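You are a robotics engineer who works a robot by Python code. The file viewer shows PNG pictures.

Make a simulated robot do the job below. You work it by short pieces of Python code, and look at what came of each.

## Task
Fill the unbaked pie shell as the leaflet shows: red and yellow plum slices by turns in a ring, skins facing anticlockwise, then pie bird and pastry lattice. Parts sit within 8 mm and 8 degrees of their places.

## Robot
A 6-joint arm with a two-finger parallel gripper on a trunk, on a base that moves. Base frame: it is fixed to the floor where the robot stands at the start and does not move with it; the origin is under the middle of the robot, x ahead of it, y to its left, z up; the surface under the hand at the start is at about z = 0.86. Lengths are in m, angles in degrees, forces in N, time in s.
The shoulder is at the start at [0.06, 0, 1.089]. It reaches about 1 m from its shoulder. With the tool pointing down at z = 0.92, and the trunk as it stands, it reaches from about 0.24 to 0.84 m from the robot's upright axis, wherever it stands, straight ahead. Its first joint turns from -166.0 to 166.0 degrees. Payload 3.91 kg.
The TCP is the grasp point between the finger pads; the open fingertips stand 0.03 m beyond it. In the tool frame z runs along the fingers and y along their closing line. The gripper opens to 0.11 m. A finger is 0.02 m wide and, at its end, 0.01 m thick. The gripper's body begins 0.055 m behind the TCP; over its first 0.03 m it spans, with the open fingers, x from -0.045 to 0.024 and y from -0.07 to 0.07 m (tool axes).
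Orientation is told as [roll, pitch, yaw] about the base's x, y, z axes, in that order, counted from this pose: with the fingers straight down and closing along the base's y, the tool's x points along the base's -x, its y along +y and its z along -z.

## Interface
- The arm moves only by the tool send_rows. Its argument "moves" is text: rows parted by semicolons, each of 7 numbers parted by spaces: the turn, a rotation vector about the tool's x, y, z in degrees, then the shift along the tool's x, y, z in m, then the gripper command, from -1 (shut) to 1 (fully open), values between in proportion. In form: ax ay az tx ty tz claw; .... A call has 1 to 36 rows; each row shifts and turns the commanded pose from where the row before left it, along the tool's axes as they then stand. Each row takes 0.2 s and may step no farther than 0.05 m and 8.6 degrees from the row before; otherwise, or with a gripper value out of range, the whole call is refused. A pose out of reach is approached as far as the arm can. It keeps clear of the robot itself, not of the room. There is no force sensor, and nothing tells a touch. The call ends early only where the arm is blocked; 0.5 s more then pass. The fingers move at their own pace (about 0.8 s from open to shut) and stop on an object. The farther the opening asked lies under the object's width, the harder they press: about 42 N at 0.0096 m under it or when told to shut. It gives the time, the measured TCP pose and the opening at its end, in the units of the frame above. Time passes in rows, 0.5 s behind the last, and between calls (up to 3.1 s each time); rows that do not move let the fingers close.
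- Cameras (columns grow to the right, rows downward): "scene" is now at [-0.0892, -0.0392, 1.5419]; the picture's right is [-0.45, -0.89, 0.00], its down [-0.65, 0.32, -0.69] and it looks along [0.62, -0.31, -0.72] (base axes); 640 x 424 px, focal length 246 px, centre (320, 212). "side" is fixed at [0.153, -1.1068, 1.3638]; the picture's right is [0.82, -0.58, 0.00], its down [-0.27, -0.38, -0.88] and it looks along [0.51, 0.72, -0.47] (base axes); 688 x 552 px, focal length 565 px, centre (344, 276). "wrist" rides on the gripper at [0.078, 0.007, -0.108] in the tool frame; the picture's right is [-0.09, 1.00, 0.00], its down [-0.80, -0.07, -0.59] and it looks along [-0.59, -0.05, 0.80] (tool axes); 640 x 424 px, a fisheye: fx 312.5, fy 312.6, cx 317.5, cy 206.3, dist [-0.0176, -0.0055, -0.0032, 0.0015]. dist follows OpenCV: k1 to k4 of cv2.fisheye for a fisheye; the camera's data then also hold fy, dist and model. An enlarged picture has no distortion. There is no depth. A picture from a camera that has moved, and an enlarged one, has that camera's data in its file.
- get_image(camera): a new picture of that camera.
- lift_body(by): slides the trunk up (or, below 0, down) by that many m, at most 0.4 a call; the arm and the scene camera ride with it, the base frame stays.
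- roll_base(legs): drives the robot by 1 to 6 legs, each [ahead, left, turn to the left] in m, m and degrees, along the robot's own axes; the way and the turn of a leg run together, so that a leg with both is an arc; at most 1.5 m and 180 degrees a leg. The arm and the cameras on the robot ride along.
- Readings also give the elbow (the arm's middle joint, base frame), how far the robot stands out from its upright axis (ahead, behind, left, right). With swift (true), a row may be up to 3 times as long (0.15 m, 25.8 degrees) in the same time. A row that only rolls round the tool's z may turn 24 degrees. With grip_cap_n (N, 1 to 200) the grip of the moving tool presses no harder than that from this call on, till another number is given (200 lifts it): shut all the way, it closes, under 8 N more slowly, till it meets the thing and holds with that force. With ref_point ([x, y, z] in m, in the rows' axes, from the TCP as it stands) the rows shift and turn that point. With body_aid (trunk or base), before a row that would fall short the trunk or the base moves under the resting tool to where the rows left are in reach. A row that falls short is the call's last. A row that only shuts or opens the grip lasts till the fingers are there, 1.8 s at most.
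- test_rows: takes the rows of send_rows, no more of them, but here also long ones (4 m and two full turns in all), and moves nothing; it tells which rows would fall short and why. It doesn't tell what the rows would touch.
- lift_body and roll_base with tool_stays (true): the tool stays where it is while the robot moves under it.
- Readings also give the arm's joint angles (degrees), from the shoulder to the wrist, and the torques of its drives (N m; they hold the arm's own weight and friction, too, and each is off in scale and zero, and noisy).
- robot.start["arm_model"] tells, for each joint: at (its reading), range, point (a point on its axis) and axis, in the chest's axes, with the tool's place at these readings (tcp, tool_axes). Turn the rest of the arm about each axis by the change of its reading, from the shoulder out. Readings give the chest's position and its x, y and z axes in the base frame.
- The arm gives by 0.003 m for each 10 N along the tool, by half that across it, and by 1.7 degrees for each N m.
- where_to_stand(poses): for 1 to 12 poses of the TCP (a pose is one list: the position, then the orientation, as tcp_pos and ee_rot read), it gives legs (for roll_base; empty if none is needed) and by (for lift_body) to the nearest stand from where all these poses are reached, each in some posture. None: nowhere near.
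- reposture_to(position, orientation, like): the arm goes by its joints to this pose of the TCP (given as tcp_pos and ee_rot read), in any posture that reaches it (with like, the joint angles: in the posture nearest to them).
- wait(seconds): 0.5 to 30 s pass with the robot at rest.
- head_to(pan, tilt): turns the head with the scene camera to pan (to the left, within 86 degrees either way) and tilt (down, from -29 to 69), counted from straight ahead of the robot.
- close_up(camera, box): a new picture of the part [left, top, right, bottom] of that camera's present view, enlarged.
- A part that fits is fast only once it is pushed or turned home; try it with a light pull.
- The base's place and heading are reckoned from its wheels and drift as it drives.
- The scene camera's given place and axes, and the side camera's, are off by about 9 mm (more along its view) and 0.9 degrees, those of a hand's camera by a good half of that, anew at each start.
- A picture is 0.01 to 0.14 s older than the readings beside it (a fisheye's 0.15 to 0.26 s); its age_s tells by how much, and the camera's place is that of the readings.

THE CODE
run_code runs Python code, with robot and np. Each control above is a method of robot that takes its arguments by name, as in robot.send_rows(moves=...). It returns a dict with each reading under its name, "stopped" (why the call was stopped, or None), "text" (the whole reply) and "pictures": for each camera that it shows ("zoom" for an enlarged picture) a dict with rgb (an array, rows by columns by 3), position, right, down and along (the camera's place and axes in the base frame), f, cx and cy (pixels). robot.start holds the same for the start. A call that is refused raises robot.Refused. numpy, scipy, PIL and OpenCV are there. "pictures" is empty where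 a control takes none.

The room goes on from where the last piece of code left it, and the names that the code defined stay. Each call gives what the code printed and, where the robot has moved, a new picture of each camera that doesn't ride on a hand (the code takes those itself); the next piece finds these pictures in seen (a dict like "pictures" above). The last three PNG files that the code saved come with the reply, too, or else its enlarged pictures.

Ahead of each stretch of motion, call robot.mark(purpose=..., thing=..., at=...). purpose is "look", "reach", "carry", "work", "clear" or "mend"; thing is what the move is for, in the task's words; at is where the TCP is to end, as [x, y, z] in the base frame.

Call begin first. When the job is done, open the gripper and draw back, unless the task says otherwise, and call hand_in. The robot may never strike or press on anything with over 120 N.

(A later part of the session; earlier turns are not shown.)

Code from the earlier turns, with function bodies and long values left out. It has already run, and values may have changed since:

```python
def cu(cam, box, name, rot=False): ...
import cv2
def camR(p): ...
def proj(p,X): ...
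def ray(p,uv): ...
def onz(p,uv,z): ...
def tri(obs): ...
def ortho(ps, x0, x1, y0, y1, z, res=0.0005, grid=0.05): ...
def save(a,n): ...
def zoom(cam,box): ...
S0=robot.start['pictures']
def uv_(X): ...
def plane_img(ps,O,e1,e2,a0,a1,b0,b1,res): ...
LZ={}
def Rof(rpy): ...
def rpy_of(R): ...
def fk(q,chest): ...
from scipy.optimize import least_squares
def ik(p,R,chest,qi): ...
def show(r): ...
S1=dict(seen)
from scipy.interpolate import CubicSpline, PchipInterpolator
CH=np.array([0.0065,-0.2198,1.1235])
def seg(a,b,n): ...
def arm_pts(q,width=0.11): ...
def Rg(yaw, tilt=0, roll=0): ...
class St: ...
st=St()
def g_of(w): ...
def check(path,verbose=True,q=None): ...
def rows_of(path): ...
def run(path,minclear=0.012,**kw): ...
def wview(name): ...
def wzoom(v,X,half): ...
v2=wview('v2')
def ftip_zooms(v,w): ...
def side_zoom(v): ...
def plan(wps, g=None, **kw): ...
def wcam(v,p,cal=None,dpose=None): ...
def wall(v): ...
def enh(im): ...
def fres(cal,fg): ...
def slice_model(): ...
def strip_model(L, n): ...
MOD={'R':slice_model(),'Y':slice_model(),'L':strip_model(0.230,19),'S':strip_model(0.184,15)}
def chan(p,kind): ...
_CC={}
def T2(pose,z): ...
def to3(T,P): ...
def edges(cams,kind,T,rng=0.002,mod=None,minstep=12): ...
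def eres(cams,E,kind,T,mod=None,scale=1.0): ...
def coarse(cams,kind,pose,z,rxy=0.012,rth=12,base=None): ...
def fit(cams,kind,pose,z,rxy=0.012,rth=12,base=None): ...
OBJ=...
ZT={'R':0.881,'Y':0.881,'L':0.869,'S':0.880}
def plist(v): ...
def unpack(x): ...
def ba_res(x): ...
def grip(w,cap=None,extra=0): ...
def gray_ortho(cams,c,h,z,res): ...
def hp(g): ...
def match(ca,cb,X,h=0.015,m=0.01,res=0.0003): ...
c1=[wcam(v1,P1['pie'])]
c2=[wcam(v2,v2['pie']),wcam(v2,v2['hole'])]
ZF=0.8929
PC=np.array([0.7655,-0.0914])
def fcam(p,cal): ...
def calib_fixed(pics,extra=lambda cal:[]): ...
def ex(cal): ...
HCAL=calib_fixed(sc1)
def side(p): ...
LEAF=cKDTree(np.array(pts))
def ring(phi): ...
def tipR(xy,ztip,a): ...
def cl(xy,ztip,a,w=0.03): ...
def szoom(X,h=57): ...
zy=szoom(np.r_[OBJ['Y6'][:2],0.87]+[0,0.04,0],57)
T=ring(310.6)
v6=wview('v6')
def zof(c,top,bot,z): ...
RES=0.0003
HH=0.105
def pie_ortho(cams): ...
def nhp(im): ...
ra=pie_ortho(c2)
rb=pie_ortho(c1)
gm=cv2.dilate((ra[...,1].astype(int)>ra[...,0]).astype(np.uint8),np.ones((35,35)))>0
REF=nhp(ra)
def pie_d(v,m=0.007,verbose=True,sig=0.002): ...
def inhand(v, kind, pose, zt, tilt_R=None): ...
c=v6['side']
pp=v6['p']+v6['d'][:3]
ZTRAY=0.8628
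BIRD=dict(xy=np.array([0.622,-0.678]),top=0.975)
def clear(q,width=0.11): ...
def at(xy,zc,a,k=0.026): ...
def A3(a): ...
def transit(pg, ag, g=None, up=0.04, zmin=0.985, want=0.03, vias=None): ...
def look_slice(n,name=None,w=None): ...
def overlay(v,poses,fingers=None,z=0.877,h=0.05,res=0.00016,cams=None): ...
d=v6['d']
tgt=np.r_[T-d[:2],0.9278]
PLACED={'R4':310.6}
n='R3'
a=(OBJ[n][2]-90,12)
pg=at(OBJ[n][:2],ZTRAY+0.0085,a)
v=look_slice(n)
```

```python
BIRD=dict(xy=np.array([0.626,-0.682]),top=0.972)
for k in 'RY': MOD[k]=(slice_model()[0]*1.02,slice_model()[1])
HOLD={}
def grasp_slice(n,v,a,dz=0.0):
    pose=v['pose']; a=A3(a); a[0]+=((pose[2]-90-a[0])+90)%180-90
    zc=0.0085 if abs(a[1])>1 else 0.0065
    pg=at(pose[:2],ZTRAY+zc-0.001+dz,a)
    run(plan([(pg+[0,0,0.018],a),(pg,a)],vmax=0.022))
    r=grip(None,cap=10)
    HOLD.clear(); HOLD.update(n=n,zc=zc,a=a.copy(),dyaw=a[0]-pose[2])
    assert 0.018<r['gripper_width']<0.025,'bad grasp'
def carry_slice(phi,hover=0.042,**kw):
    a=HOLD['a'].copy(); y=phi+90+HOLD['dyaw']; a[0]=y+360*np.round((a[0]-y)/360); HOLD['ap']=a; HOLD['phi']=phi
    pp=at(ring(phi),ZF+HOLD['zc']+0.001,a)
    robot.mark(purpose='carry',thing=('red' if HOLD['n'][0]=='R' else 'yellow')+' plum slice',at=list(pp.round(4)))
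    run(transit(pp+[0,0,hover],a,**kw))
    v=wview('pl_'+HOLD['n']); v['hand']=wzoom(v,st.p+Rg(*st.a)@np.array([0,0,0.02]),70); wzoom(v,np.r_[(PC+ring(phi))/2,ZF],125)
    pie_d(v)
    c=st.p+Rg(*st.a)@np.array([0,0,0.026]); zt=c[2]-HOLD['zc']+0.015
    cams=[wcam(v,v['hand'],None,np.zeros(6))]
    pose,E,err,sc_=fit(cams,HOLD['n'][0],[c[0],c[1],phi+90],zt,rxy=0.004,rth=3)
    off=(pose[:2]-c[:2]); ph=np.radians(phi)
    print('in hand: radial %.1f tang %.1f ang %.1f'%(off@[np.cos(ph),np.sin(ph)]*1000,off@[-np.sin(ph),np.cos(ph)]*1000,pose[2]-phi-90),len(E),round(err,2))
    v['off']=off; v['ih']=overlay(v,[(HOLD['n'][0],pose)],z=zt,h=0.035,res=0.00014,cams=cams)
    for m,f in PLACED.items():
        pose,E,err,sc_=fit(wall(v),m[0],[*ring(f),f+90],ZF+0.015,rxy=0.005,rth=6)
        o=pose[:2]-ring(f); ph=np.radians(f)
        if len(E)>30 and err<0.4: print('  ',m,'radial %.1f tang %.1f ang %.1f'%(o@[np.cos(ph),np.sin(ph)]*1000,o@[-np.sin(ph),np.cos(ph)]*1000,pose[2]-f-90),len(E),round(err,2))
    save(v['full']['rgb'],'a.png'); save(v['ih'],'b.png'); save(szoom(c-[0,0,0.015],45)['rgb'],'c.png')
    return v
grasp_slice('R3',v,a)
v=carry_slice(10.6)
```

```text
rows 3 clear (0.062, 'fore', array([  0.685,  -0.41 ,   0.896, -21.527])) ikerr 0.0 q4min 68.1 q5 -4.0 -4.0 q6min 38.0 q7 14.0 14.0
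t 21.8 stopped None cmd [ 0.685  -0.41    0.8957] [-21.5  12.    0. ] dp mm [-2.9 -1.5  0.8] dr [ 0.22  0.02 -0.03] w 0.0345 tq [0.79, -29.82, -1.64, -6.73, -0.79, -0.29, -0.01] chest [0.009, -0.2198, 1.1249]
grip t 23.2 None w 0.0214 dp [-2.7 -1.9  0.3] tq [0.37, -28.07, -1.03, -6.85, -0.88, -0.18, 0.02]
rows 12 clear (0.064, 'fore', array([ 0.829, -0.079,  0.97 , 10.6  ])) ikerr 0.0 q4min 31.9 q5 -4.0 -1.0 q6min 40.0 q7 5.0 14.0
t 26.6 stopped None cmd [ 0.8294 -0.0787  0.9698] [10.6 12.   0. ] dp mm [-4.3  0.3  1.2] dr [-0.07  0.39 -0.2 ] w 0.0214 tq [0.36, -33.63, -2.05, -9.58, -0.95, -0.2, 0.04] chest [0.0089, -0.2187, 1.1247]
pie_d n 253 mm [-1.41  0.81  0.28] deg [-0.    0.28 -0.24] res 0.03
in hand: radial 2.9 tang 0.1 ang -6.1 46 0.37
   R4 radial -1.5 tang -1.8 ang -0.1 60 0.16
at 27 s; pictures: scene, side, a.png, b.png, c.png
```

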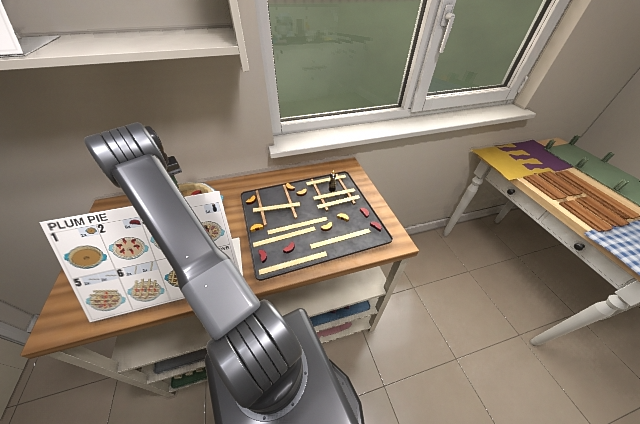

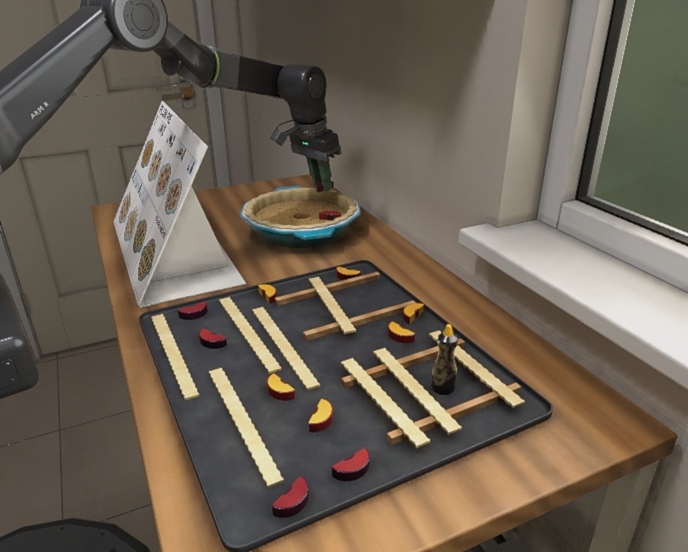

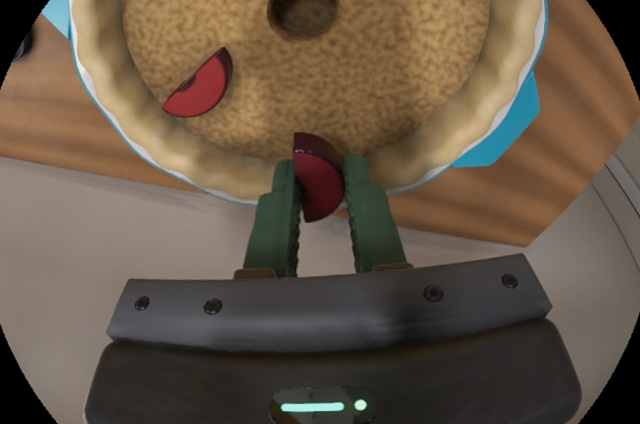

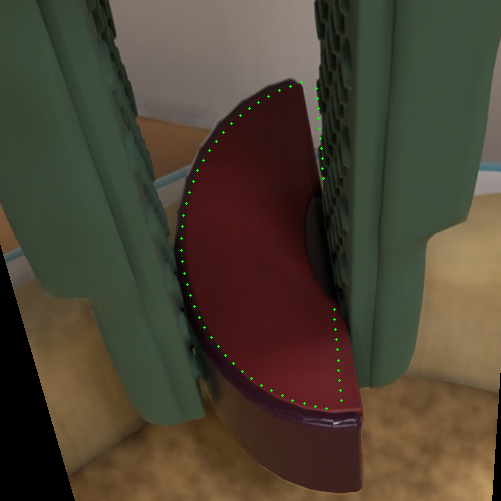

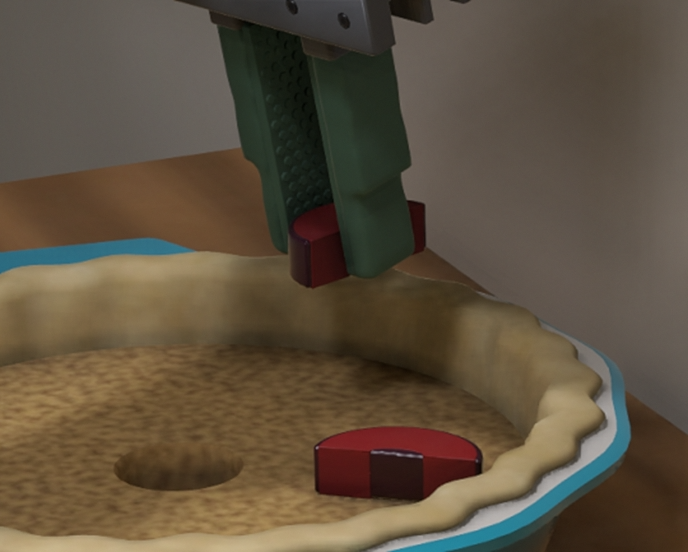

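```python
def place_slice(v,rad=0.0,tang=0.0,open_w=0.029,dz=0.0):
    phi=HOLD['phi']; a=HOLD['ap'].copy(); d=v['d']; ph=np.radians(phi); a[0]-=np.degrees(d[5])
    xy=ring(phi)+(rad+HOLD.get('e',0))*np.array([np.cos(ph),np.sin(ph)])+tang*np.array([-np.sin(ph),np.cos(ph)])
    tgt=at(xy,ZF+HOLD['zc']-0.0003+dz,a)-d[:3]
    w=[(tgt+[0,0,0.019],a)] if st.p[2]-tgt[2]>0.028 else []
    run(plan(w+[(tgt,a)],vmax=0.02))
    robot.mark(purpose='clear',thing=('red' if HOLD['n'][0]=='R' else 'yellow')+' plum slice',at=list((tgt+[0,0,0.04]).round(4)))
    grip(open_w); PLACED[HOLD['n']]=phi
def reach_slice(n,a,w=0.036,e=0.0,hover=0.04,**kw):
    s_=np.radians(OBJ[n][2]); xy=np.array(OBJ[n][:2])+e*np.array([np.sin(s_),-np.cos(s_)])
    pg=at(xy,ZTRAY+0.0075,a)
    robot.mark(purpose='reach',thing=('red' if n[0]=='R' else 'yellow')+' plum slice',at=list(pg.round(4)))
    run(transit(pg+[0,0,hover],a,g=g_of(w),**kw))
    v=look_slice(n); fp=v['pose'].copy(); fp[:2]+=e*np.array([np.sin(s_),-np.cos(s_)])
    save(overlay(v,[(n[0],v['pose'])],(fp,w)),'a.png'); return v
place_slice(v,rad=-0.001)
a=(OBJ['R2'][2]-90-180,0); print(a)
v=reach_slice('R2',a)
```

```text
rows 4 clear (0.037, 'fore', array([ 0.83 , -0.08 ,  0.926, 10.837])) ikerr 0.0 q4min 32.1 q5 -1.0 -1.0 q6min 60.0 q7 5.0 5.0
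t 27.9 stopped None cmd [ 0.8298 -0.0798  0.9262] [10.8 12.   0. ] dp mm [-2.1 -0.6  0.1] dr [0.08 0.12 0.18] w 0.0214 tq [-0.43, -31.62, -1.58, -8.24, -0.86, -0.17, 0.07] chest [0.0087, -0.2187, 1.1248]
grip t 28.4 None w 0.0292 dp [-2.8  1.  -1.3] tq [1.0, -31.91, -1.79, -8.75, -0.79, -0.03, 0.05]
(np.float64(-66.54743567588108), 0)
rows 18 clear (0.032, 'cam', array([  0.586,  -0.359,   1.024, -47.802])) ikerr 0.0 q4min 32.2 q5 -3.0 -0.0 q6min 30.0 q7 5.0 49.0
t 33.0 stopped None cmd [ 0.4105 -0.3957  0.9363] [-66.5   0.    0. ] dp mm [-3.5 -2.   0.3] dr [ 0.09  0.04 -0.05] w 0.0362 tq [0.27, -18.54, -1.41, -3.75, -0.59, 0.17, 0.06] chest [0.0066, -0.219, 1.1245]
R2 seen [ 411.5 -394.6  203.6] vs map [1.  1.1 0.1] 60 0.15
at 33 s; pictures: scene, side, a.png
```

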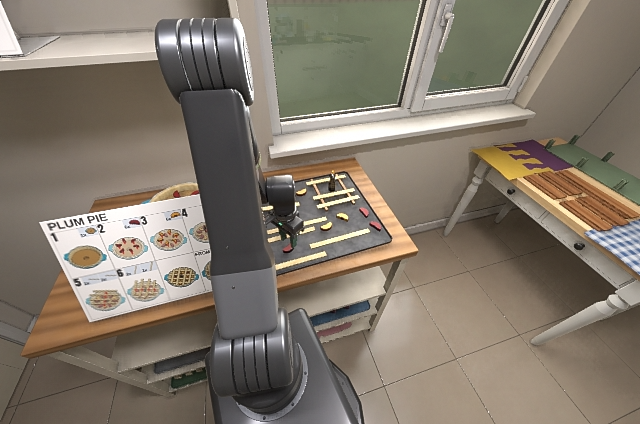

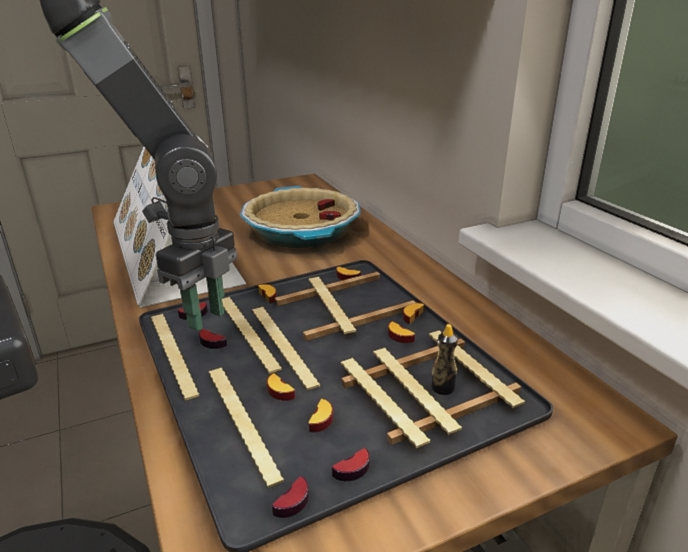

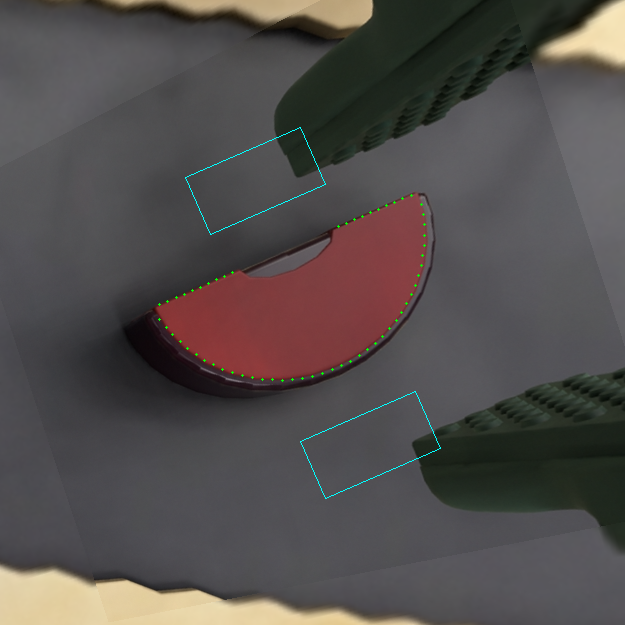

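```python
_chan=chan
def chan(p,kind):
    if kind!='R': return _chan(p,kind)
    ck=(id(p['rgb']),'R2')
    if ck not in _CC:
        f=cv2.GaussianBlur(p['rgb'].astype(np.float32),(0,0),0.7); _CC[ck]=(p['rgb'],300*(f[...,0]-f[...,1])/(f[...,0]+f[...,1]+25))
    return _CC[ck][1]
grasp_slice('R2',v,a)
v=carry_slice(70.6)
```

```text
rows 3 clear (0.063, 'wrist', array([  0.412,  -0.395,   0.894, -66.409])) ikerr 0.0 q4min 108.9 q5 -0.0 -0.0 q6min 23.0 q7 49.0 49.0
t 34.0 stopped None cmd [ 0.4115 -0.3946  0.8943] [-66.4   0.    0. ] dp mm [-2.3 -0.8  1.9] dr [ 0.09  0.04 -0.19] w 0.0362 tq [-0.44, -19.28, -1.48, -3.31, -0.23, -0.01, 0.15] chest [0.0067, -0.2191, 1.1246]
grip t 35.6 None w 0.021 dp [-2.4 -0.9  2.3] tq [-0.02, -19.8, -1.75, -3.16, -0.5, 0.08, 0.12]
rows 18 clear (0.028, 'cam', array([  0.511,  -0.372,   1.025, -73.363])) ikerr 0.0 q4min 26.0 q5 -0.0 -0.0 q6min 27.0 q7 49.0 130.0
t 40.3 stopped None cmd [ 0.7883 -0.0247  0.9684] [-109.4    0.     0. ] dp mm [ 0.7 -2.4 -0.6] dr [ 0.01  0.32 -0.1 ] w 0.021 tq [-0.28, -33.85, -2.18, -8.93, -0.98, 0.1, 0.11] chest [0.0087, -0.2187, 1.1243]
pie_d n 143 mm [ 4.4   0.89 -1.67] deg [-0.06  0.36 -0.25] res 0.03
in hand: radial -2.3 tang 0.1 ang -0.1 51 0.27
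   R3 radial 1.6 tang -0.6 ang -0.0 57 0.14
at 40 s; pictures: scene, side, a.png, b.png, c.png
```

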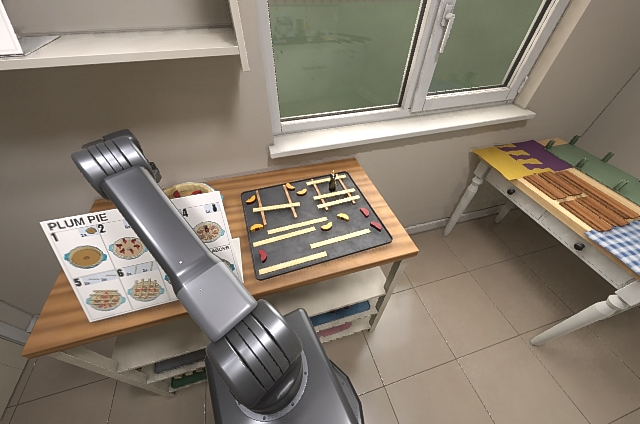

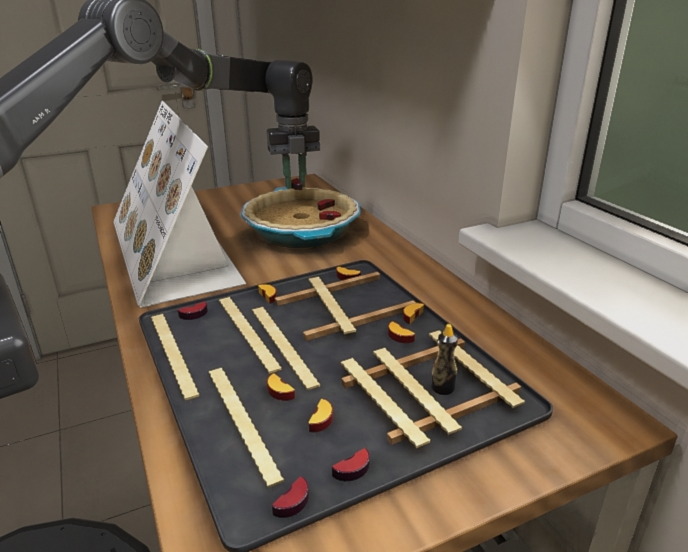

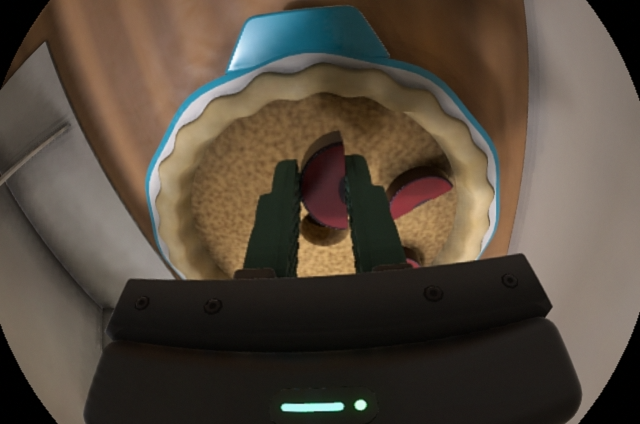

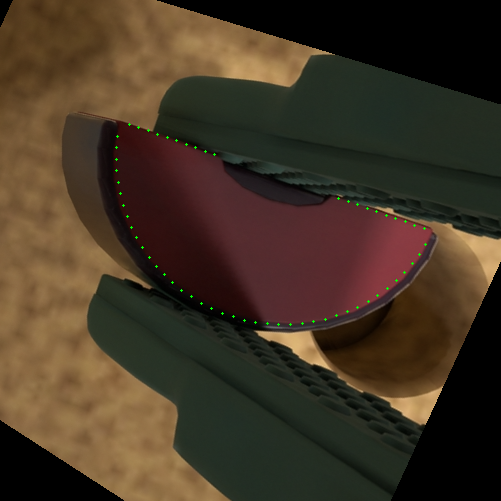

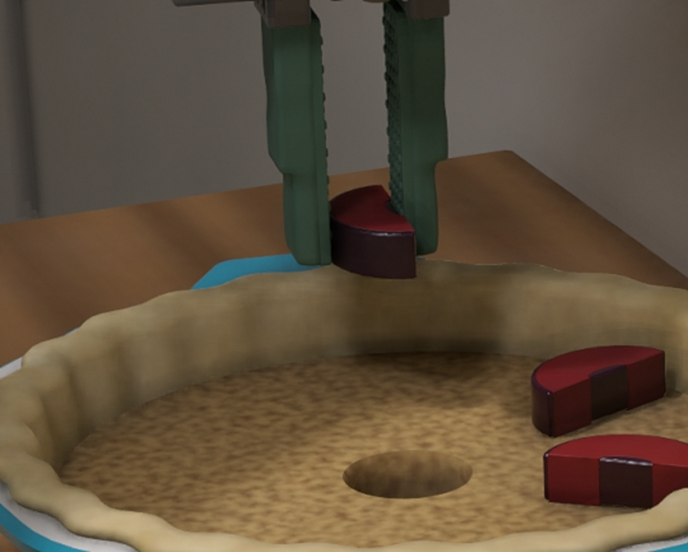

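```python
DN=np.array([0.0004,-0.0002,-0.0013,0,0,-0.001])
v['dh']=v['d'].copy(); vv=dict(d=0.3*v['d']+0.7*DN)
place_slice(vv,rad=0.0012)
a=(OBJ['R1'][2]+90,15); print(a)
for t in (10,15,20):
  for ro in (0,-4):
    print(t,ro,[cl(OBJ['R1'][:2],z_,(a[0],t,ro),0.034) for z_ in (0.867,0.907,0.95)])
print([cl(ring(250.6),ZF+0.004,(70.6,t)) for t in (15,)])
```

```text
rows 4 clear (0.027, 'fore', array([ 7.87000e-01, -2.40000e-02,  9.27000e-01, -1.09285e+02])) ikerr 0.0 q4min 26.4 q5 -0.0 -0.0 q6min 76.0 q7 130.0 130.0
t 41.4 stopped None cmd [ 0.7871 -0.0237  0.9265] [-109.3    0.     0. ] dp mm [-1.2 -1.9  0.6] dr [ 0.01  0.32 -0.21] w 0.021 tq [0.34, -33.91, -2.51, -9.5, -0.99, -0.01, 0.12] chest [0.0089, -0.2186, 1.1243]
grip t 41.9 None w 0.0293 dp [-1.5 -1.5  0.5] tq [-0.16, -33.61, -1.69, -9.53, -1.08, 0.1, 0.08]
(np.float64(-3.78900013627819), 15)
10 0 ['body 0.015 q4=119 q7=3 e=0.000', 'body 0.014 q4=119 q7=2 e=0.000', 'body 0.013 q4=118 q7=2 e=0.000']
10 -4 ['body 0.024 q4=114 q7=-25 e=0.000', 'body 0.022 q4=116 q7=-17 e=0.000', 'body 0.019 q4=116 q7=-12 e=0.000']
15 0 ['body 0.017 q4=120 q7=-8 e=0.000', 'body 0.016 q4=123 q7=7 e=0.000', 'body 0.016 q4=122 q7=2 e=0.000']
15 -4 ['body 0.025 q4=114 q7=-46 e=0.000', 'body 0.023 q4=117 q7=-28 e=0.000', 'body 0.023 q4=118 q7=-18 e=0.000']
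20 0 ['body 0.017 q4=125 q7=-1 e=0.000', 'body 0.016 q4=124 q7=-6 e=0.000', 'body 0.022 q4=126 q7=8 e=0.000']
20 -4 ['body 0.024 q4=114 q7=-85 e=0.000', 'body 0.021 q4=117 q7=-52 e=0.000', 'body 0.028 q4=120 q7=-29 e=0.000']
['fore 0.072 q4=53 q7=-73 e=0.000']
at 42 s; pictures: scene, side
```

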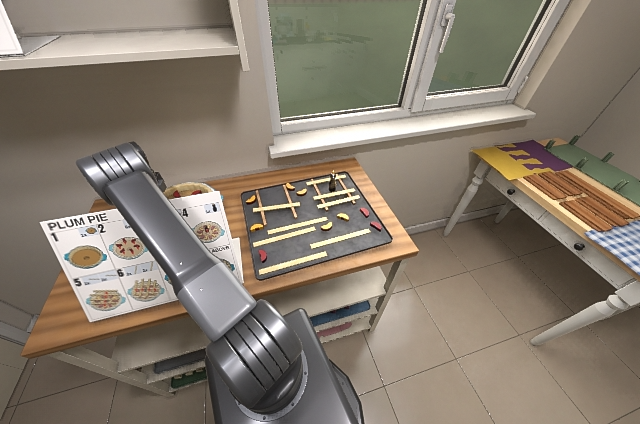

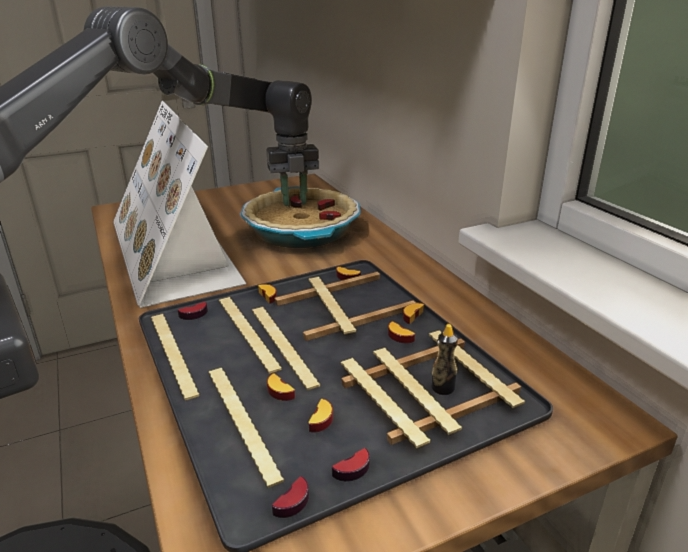

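```python
c=wcam(v2,v2['full'],None,np.zeros(6)); o=v2['R'].T@(c['position']-v2['p'])
for u in [(127,280),(107,333),(527,255),(552,310),(84,395),(581,385)]:
    d=v2['R'].T@ray(c,u); print(u,(o+d*(0.024-o[0])/d[0]).round(4))
a=(OBJ['R1'][2]+90,8); pg=at(OBJ['R1'][:2],ZTRAY+0.0075,a)
def path_via(mids,pg,ag,g=None,up=0.04):
    p0=st.p; ag=A3(ag); pts=[p0+[0,0,up]]+[np.array(m,float) for m in mids]+[pg]
    L=np.r_[0,np.cumsum(np.linalg.norm(np.diff(pts,axis=0),axis=1))]; f=L/L[-1]
    P=plan([(p,st.a+(ag-st.a)*x) for p,x in zip(pts,f)],g=g)
    if g is not None: P[:np.argmax(P[:,2]>p0[2]+0.022)+1,6]=st.g
    return P
P=path_via([[0.755,-0.11,1.0],[0.68,-0.28,1.01],[0.56,-0.385,0.99],[0.46,-0.365,0.955]],pg+[0,-0.006,0.035],a,g=g_of(0.034))
w,e,qs=check(P); print(np.round([clear(q,0.034)[0] for q in qs],3)); print(qs[-6:].round(0))
```

```text
(127, 280) [ 0.024  -0.0539 -0.0568]
(107, 333) [ 0.024  -0.0526 -0.0747]
(527, 255) [ 0.024   0.0546 -0.0573]
(552, 310) [ 0.024   0.053  -0.0755]
(84, 395) [ 0.024  -0.0528 -0.0928]
(581, 385) [ 0.024   0.0522 -0.0959]
rows 18 clear (0.02, 'body', array([ 0.42 , -0.309,  0.931, -3.789])) ikerr 0.0 q4min 26.8 q5 -4.0 -0.0 q6min 15.0 q7 0.0 130.0
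[0.043 0.069 0.087 0.099 0.107 0.111 0.114 0.114 0.093 0.07  0.048 0.051
 0.057 0.04  0.036 0.044 0.033 0.02 ]
[[ 11.  43.   0.  90.  -3.  42.  25.]
 [ 11.  41.   0.  97.  -3.  36.  17.]
 [ 11.  40.   0. 104.  -2.  29.  11.]
 [ 10.  39.   0. 111.  -1.  23.   3.]
 [  6.  40.   0. 116.  -0.  17.   0.]
 [  4.  40.   0. 117.  -0.  15.   0.]]
at 42 s; pictures: none, as the robot has not moved
```

```python
robot.mark(purpose='reach',thing='red plum slice',at=list(pg.round(4)))
run(P)
v=look_slice('R1'); save(overlay(v,[('R',v['pose'])],(v['pose'],0.034)),'a.png'); save(v['full']['rgb'],'b.png'); save(szoom(np.r_[PC,0.9],60)['rgb'],'c.png')
```

```text
rows 18 clear (0.02, 'body', array([ 0.42 , -0.309,  0.931, -3.789])) ikerr 0.0 q4min 26.8 q5 -4.0 -0.0 q6min 15.0 q7 0.0 130.0
t 46.6 stopped None cmd [ 0.42   -0.3092  0.931 ] [-3.8  8.   0. ] dp mm [-3.8  1.4  1.4] dr [-0.18  0.31 -0.14] w 0.0345 tq [-0.25, -16.91, -1.03, -3.47, -0.46, -0.17, 0.03] chest [0.0067, -0.2202, 1.1247]
R1 seen [ 423.8 -304.4  -94.1] vs map [ 0.2 -1.  -0.3] 60 0.17
at 47 s; pictures: scene, side, a.png, b.png, c.png
```

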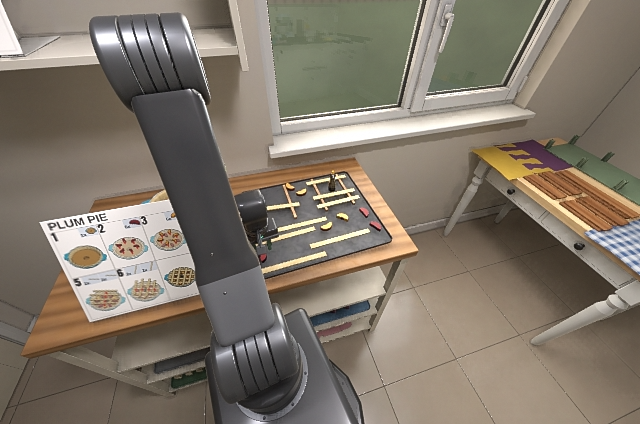

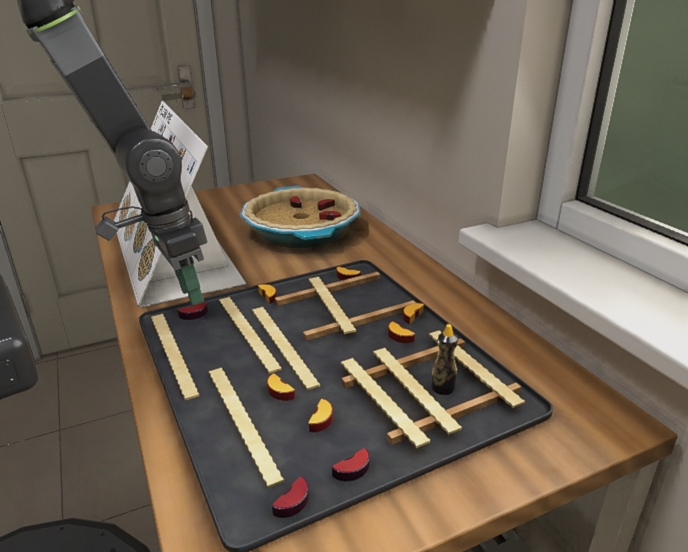

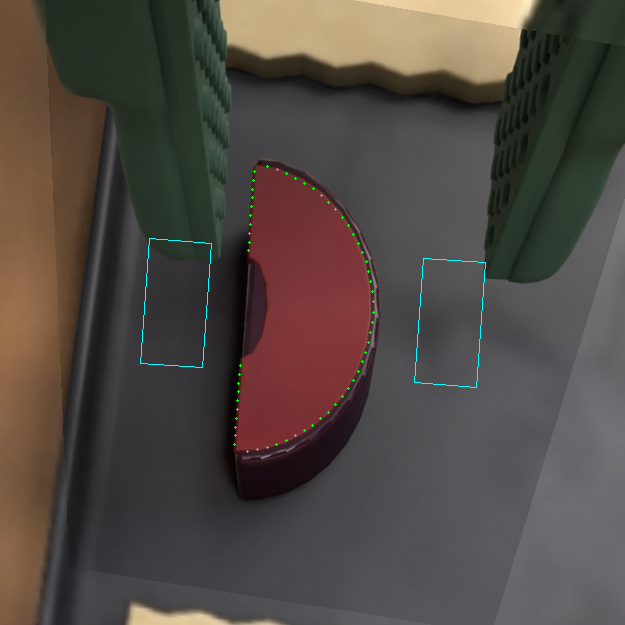

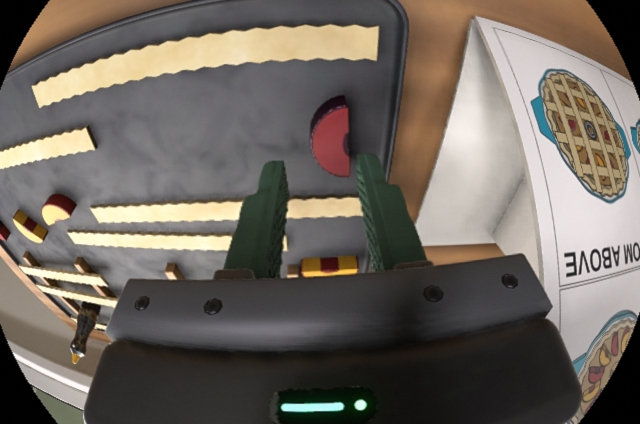

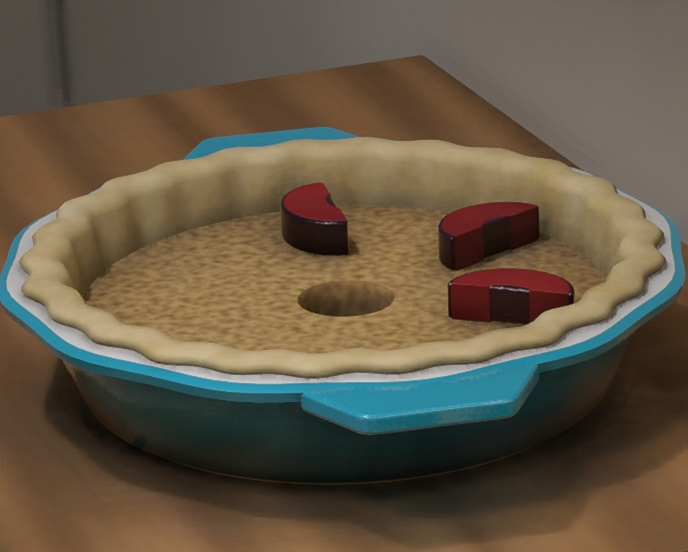

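```python
LZ['above2']=zoom('wrist',[525,60,635,210])
_transit=transit
def transit(pg,ag,g=None,vias=None,up=0.04,**kw):
    return path_via(vias,pg,ag,g,up) if vias is not None else _transit(pg,ag,g=g,up=up,**kw)
v['pose'][1]=-0.3042
grasp_slice('R1',v,a)
v=carry_slice(250.6,vias=[[0.455,-0.355,0.95],[0.55,-0.385,0.975],[0.68,-0.28,0.985]],up=0.025)
```

```text
rows 3 clear (0.016, 'body', array([ 0.42 , -0.305,  0.921, -4.01 ])) ikerr 0.0 q4min 117.6 q5 -1.0 -1.0 q6min 8.0 q7 2.0 2.0
t 47.7 stopped None cmd [ 0.4202 -0.3039  0.896 ] [-4.1  8.   0. ] dp mm [-3.3 -0.1  3.1] dr [-0.18  0.31  0.14] w 0.0345 tq [0.02, -17.36, -1.47, -2.26, -0.49, -0.19, 0.2] chest [0.0067, -0.2203, 1.1248]
grip t 49.2 None w 0.0216 dp [-1.6 -0.1  2.2] tq [1.08, -17.48, -1.55, -3.38, -0.19, -0.06, 0.02]
rows 14 clear (0.014, 'body', array([ 0.42 , -0.304,  0.919, -4.071])) ikerr 0.0 q4min 51.2 q5 -1.0 8.0 q6min 12.0 q7 -66.0 2.0
t 53.1 stopped None cmd [ 0.7415 -0.1615  0.9701] [70.6  8.   0. ] dp mm [-2.8 -3.1  0.8] dr [ 0.16 -0.16 -0.11] w 0.0216 tq [0.67, -30.27, -1.93, -9.18, -0.7, 0.01, 0.04] chest [0.0089, -0.2192, 1.1231]
pie_d n 178 mm [ 0.6  -0.81 -0.53] deg [ 0.18 -0.06 -0.16] res 0.02
in hand: radial 0.5 tang -0.0 ang -0.0 48 0.16
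   R4 radial -1.0 tang -1.6 ang 0.6 39 0.14
   R2 radial -2.4 tang -0.7 ang 1.0 32 0.1
at 53 s; pictures: scene, side, a.png, b.png, c.png
```

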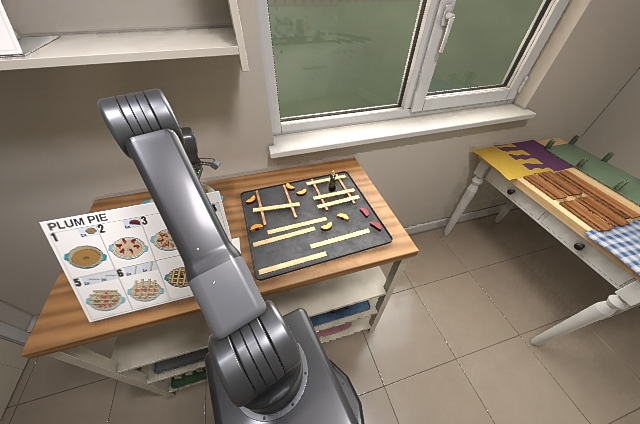

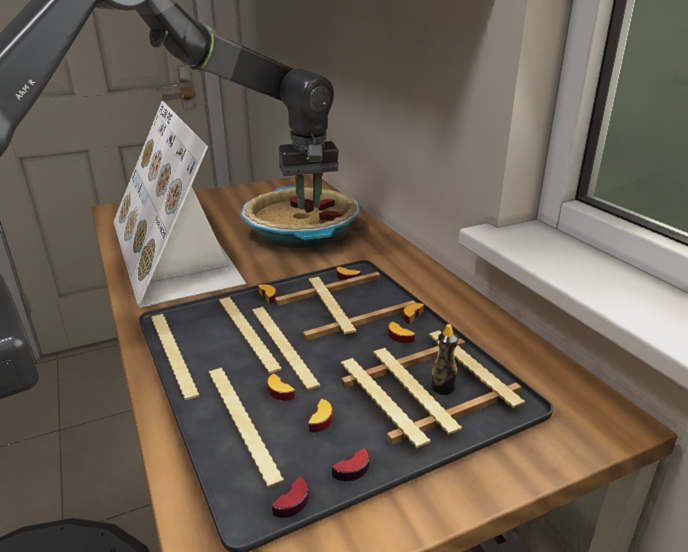

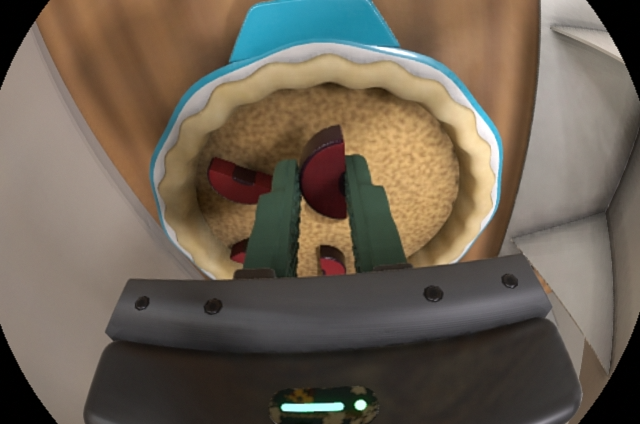

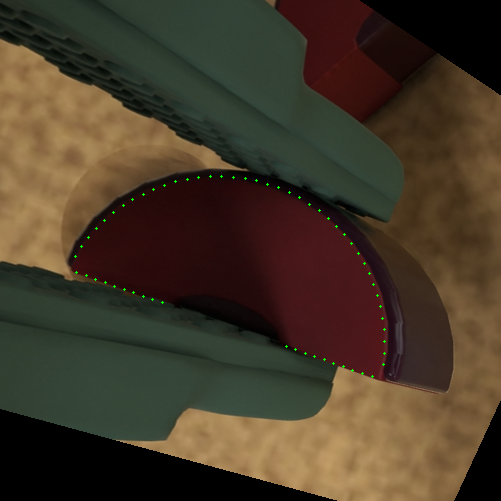

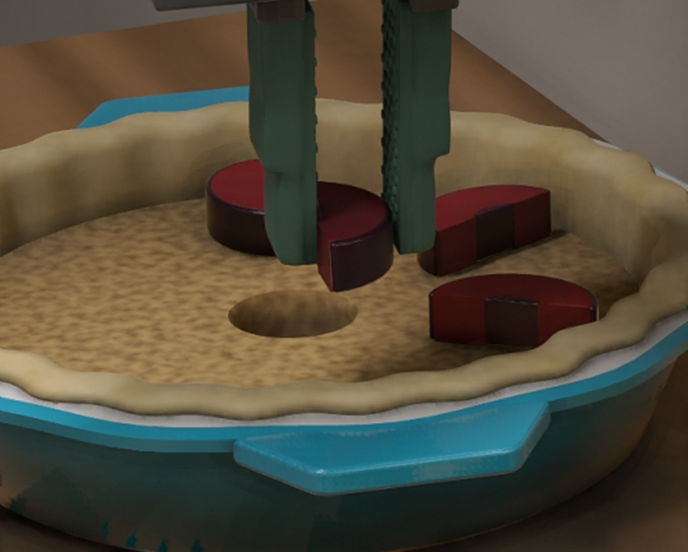

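```python
place_slice(dict(d=0.5*v['d']+0.5*DN),rad=-0.0005)
a=(OBJ['R5'][2]+90,0)
v=reach_slice('R5',a,w=0.032)
wzoom(v,np.r_[OBJ['R6'][:2],0.87],80)
save(ortho(wall(v),0.32,0.48,-0.79,-0.66,0.870,0.0002,0.01),'b.png')
zr=szoom(np.r_[OBJ['R6'][:2],0.87],57); save(zr['rgb'],'c.png')
```

```text
rows 4 clear (0.069, 'fore', array([ 0.741, -0.161,  0.928, 70.709])) ikerr 0.0 q4min 51.3 q5 8.0 8.0 q6min 59.0 q7 -66.0 -66.0
t 54.1 stopped None cmd [ 0.7412 -0.1606  0.9278] [70.7  8.   0. ] dp mm [-1.8 -3.5  0.1] dr [ 0.19 -0.07 -0.11] w 0.0216 tq [0.53, -31.56, -1.53, -8.01, -0.79, -0.15, 0.03] chest [0.0091, -0.2191, 1.1231]
grip t 54.9 None w 0.0291 dp [-0.6 -2.2  0.4] tq [0.67, -31.12, -1.28, -8.14, -0.83, 0.03, 0.11]
rows 19 clear (0.083, 'fore', array([ 0.741, -0.161,  0.951, 70.709])) ikerr 0.0 q4min 51.5 q5 -0.0 8.0 q6min 53.0 q7 -66.0 -47.0
t 59.8 stopped None cmd [ 0.4383 -0.7305  0.9363] [ 0.3 -0.   0. ] dp mm [ 0.8 -1.8  0.4] dr [0.2  0.2  0.07] w 0.0326 tq [-0.01, -29.43, -1.98, -8.64, -0.92, 0.07, 0.11] chest [0.0068, -0.221, 1.1248]
R5 seen [ 438.9 -730.5  -89.3] vs map [ 0.7 -0.1  0.4] 60 0.18
at 60 s; pictures: scene, side, a.png, b.png, c.png
```

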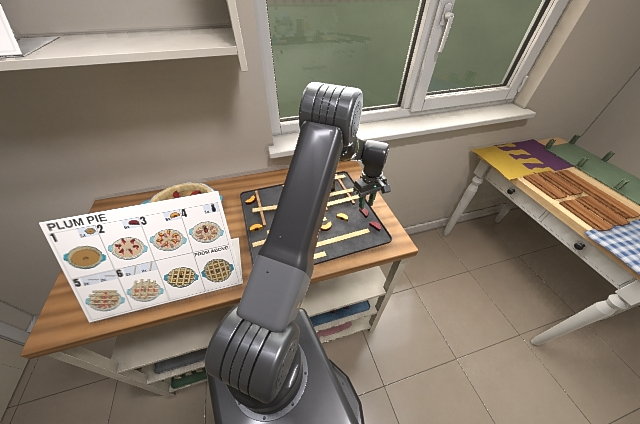

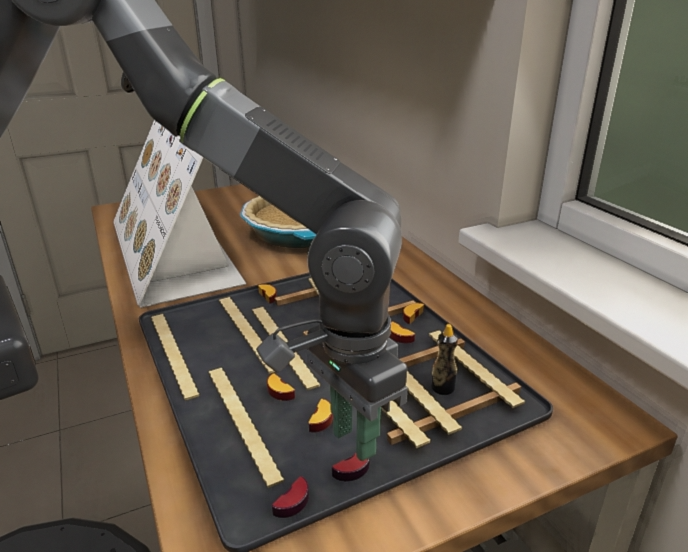

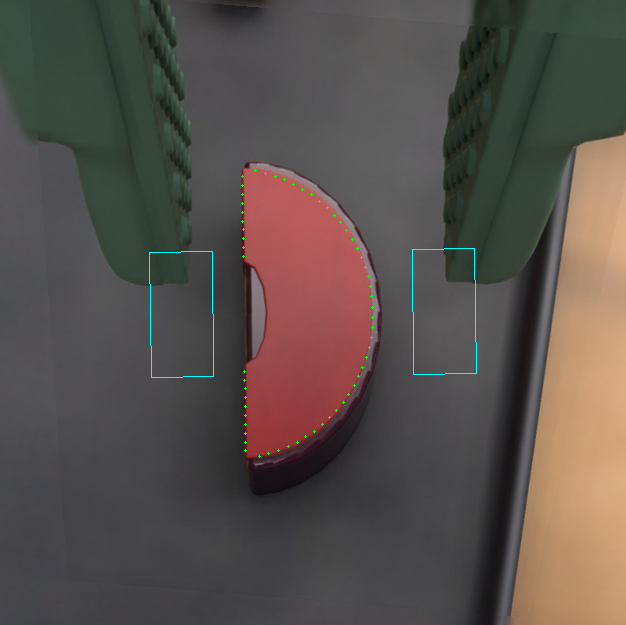

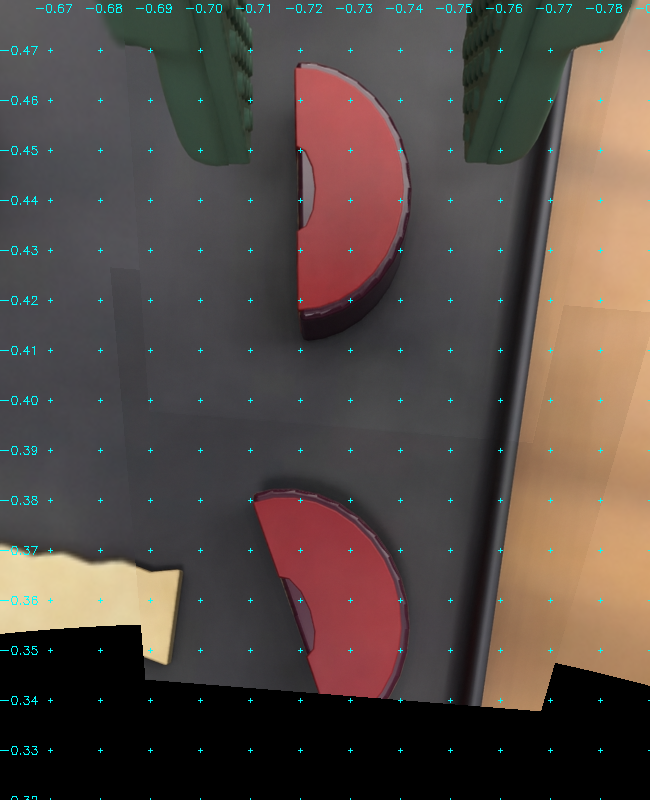

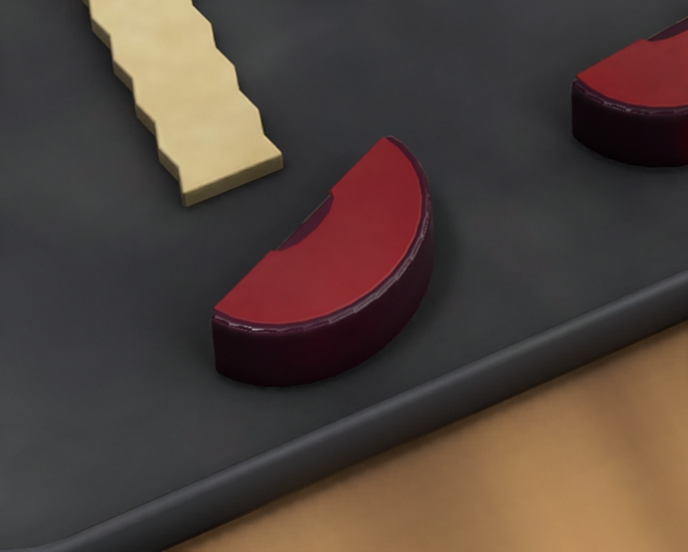

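```python
for u in [(440,378),(440,418)]:
    for z in (0.860,0.864,0.868,0.872): X=onz(zr,u,z); print(u,z,X.round(4),'rim centre y there',round(-0.7555-(X[0]-0.35)*0.135,4))
grasp_slice('R5',v,a)
v=carry_slice(130.6)
```

```text
(440, 378) 0.86 [ 0.3659 -0.749   0.86  ] rim centre y there -0.7576
(440, 378) 0.864 [ 0.3642 -0.7518  0.864 ] rim centre y there -0.7574
(440, 378) 0.868 [ 0.3626 -0.7546  0.868 ] rim centre y there -0.7572
(440, 378) 0.872 [ 0.361  -0.7575  0.872 ] rim centre y there -0.757
(440, 418) 0.86 [ 0.3615 -0.7559  0.86  ] rim centre y there -0.757
(440, 418) 0.864 [ 0.3599 -0.7587  0.864 ] rim centre y there -0.7568
(440, 418) 0.868 [ 0.3583 -0.7614  0.868 ] rim centre y there -0.7566
(440, 418) 0.872 [ 0.3567 -0.7642  0.872 ] rim centre y there -0.7564
rows 3 clear (0.127, 'bird-body', array([ 0.439, -0.731,  0.894,  0.727])) ikerr 0.0 q4min 61.4 q5 -0.0 -0.0 q6min 54.0 q7 -49.0 -49.0
t 60.8 stopped None cmd [ 0.4389 -0.7305  0.8943] [0.7 0.  0. ] dp mm [-2.5 -2.  -0.9] dr [ 0.2   0.2  -0.33] w 0.0326 tq [0.11, -29.59, -1.94, -7.19, -0.86, -0.02, 0.14] chest [0.0068, -0.2211, 1.1249]
grip t 62.4 None w 0.0213 dp [-3.2 -0.7  0.6] tq [-0.27, -28.72, -1.91, -7.23, -0.83, 0.07, 0.05]
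rows 22 clear (0.052, 'cam', array([  0.652,  -0.273,   0.982, -36.532])) ikerr 0.0 q4min 49.3 q5 -0.0 -0.0 q6min 55.0 q7 -49.0 70.0
t 67.3 stopped None cmd [ 0.7191 -0.0383  0.9684] [-49.4   0.    0. ] dp mm [-0.4  2.4  1.7] dr [ 0.09  0.21 -0.1 ] w 0.0213 tq [0.45, -29.85, -1.85, -8.43, -0.87, 0.12, -0.04] chest [0.0088, -0.2182, 1.1236]
pie_d n 135 mm [2.13 3.13 1.77] deg [-0.11  0.21 -0.26] res 0.03
in hand: radial -0.7 tang 0.0 ang -0.4 53 0.24
   R2 radial -1.8 tang -0.4 ang -0.0 50 0.1
at 67 s; pictures: scene, side, a.png, b.png, c.png
```

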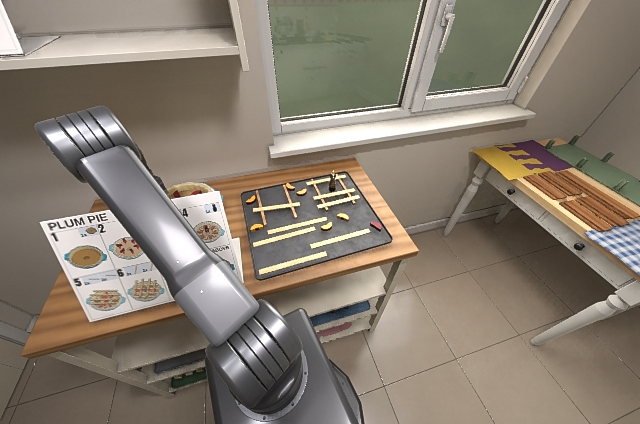

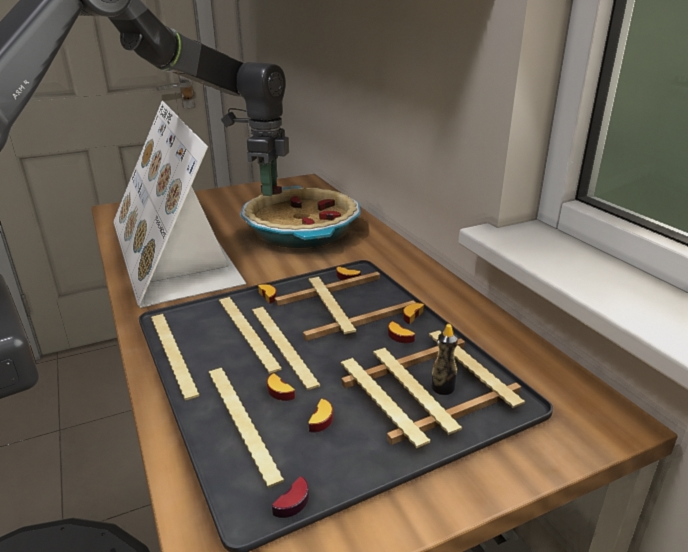

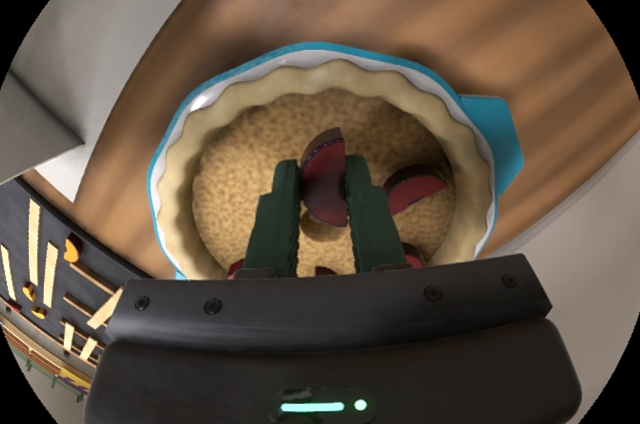

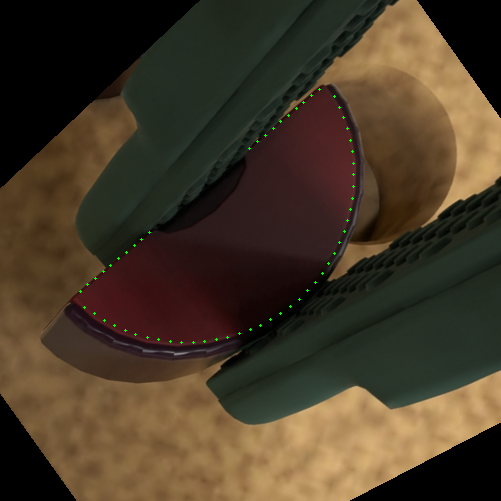

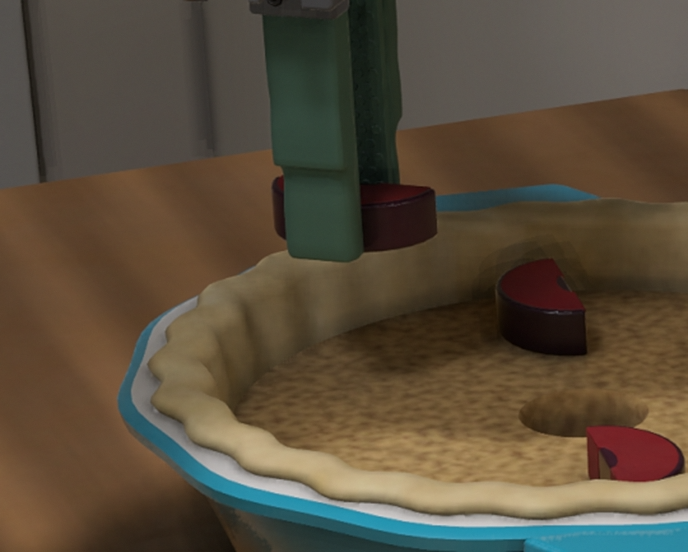

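```python
def deff(v):
    d=v['d'].copy(); rdir=(st.p-CH-[0.06,0,0])[:2]; rdir/=np.linalg.norm(rdir); nd=np.array([-rdir[1],rdir[0]])
    d[:2]=nd*(d[:2]@nd)*0.9+rdir*(0.2*(d[:2]@rdir)+0.8*0.0009); d[2]=0.3*d[2]+0.7*-0.0011; return dict(d=d)
def _plan(wps,vmax=0.04,wmax=8.0,start=None):
    s0=start or (st.p,st.a,st.g)
    K=np.array([np.r_[w[0],(list(w[1])+[0,0])[:3],w[2]] for w in [s0]+list(wps)],float)
    cost=lambda d: np.maximum(np.linalg.norm(d[:,:3],axis=1)/vmax,np.linalg.norm(d[:,3:6],axis=1)/wmax)
    t=np.r_[0,np.cumsum(np.maximum(cost(np.diff(K,axis=0)),1e-3))]
    tt=np.linspace(0,t[-1],400); D=PchipInterpolator(t,K,axis=0)(tt)
    s=np.r_[0,np.cumsum(cost(np.diff(D,axis=0))+1e-9)]; L=s[-1]
    if L>4: n=int(np.ceil(L+2.1)); w=np.ones(n); w[0]=0.55; w[-3:]=[0.75,0.45,0.18]
    else: n=max(2,int(np.ceil(L+1.1))); w=np.ones(n); w[0]=0.6; w[-1]=0.35
    sv=np.cumsum(w)/w.sum()*L
    return np.array([[np.interp(x,s,D[:,k]) for k in range(7)] for x in sv])
place_slice(deff(v),rad=0.0005)
a=(OBJ['R6'][2]+90,0)
v=reach_slice('R6',a,w=0.031)
print([cl(ring(190.6),ZF+0.008,(10.6,0))])
```

```text
rows 4 clear (0.039, 'fore', array([ 7.1800e-01, -4.0000e-02,  9.2500e-01, -4.9145e+01])) ikerr 0.0 q4min 49.7 q5 -0.0 -0.0 q6min 63.0 q7 70.0 70.0
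t 69.2 stopped None cmd [ 0.7181 -0.0404  0.9253] [-49.1   0.    0. ] dp mm [-0.5 -0.6  1.9] dr [0.02 0.28 0.14] w 0.0213 tq [0.28, -31.97, -1.7, -8.12, -0.84, -0.01, 0.05] chest [0.0088, -0.2182, 1.1236]
grip t 70.0 None w 0.0291 dp [-1.  -0.4  2.1] tq [0.75, -31.27, -1.65, -8.1, -0.97, 0.06, -0.05]
rows 24 clear (0.047, 'cam', array([  0.641,  -0.313,   1.006, -23.089])) ikerr 0.0 q4min 50.1 q5 -0.0 -0.0 q6min 52.0 q7 -72.0 70.0
t 76.0 stopped None cmd [ 0.3596 -0.7292  0.9363] [18.9  0.   0. ] dp mm [-4.  -0.4  0.4] dr [ 0.38  0.13 -0.16] w 0.0313 tq [-0.05, -27.43, -2.02, -7.16, -0.8, -0.08, 0.03] chest [0.0072, -0.2224, 1.1235]
R6 seen [ 360.8 -730.6  -70.6] vs map [ 1.2 -1.4  0.5] 60 0.13
['fore 0.048 q4=59 q7=6 e=0.000']
at 76 s; pictures: scene, side, a.png
```

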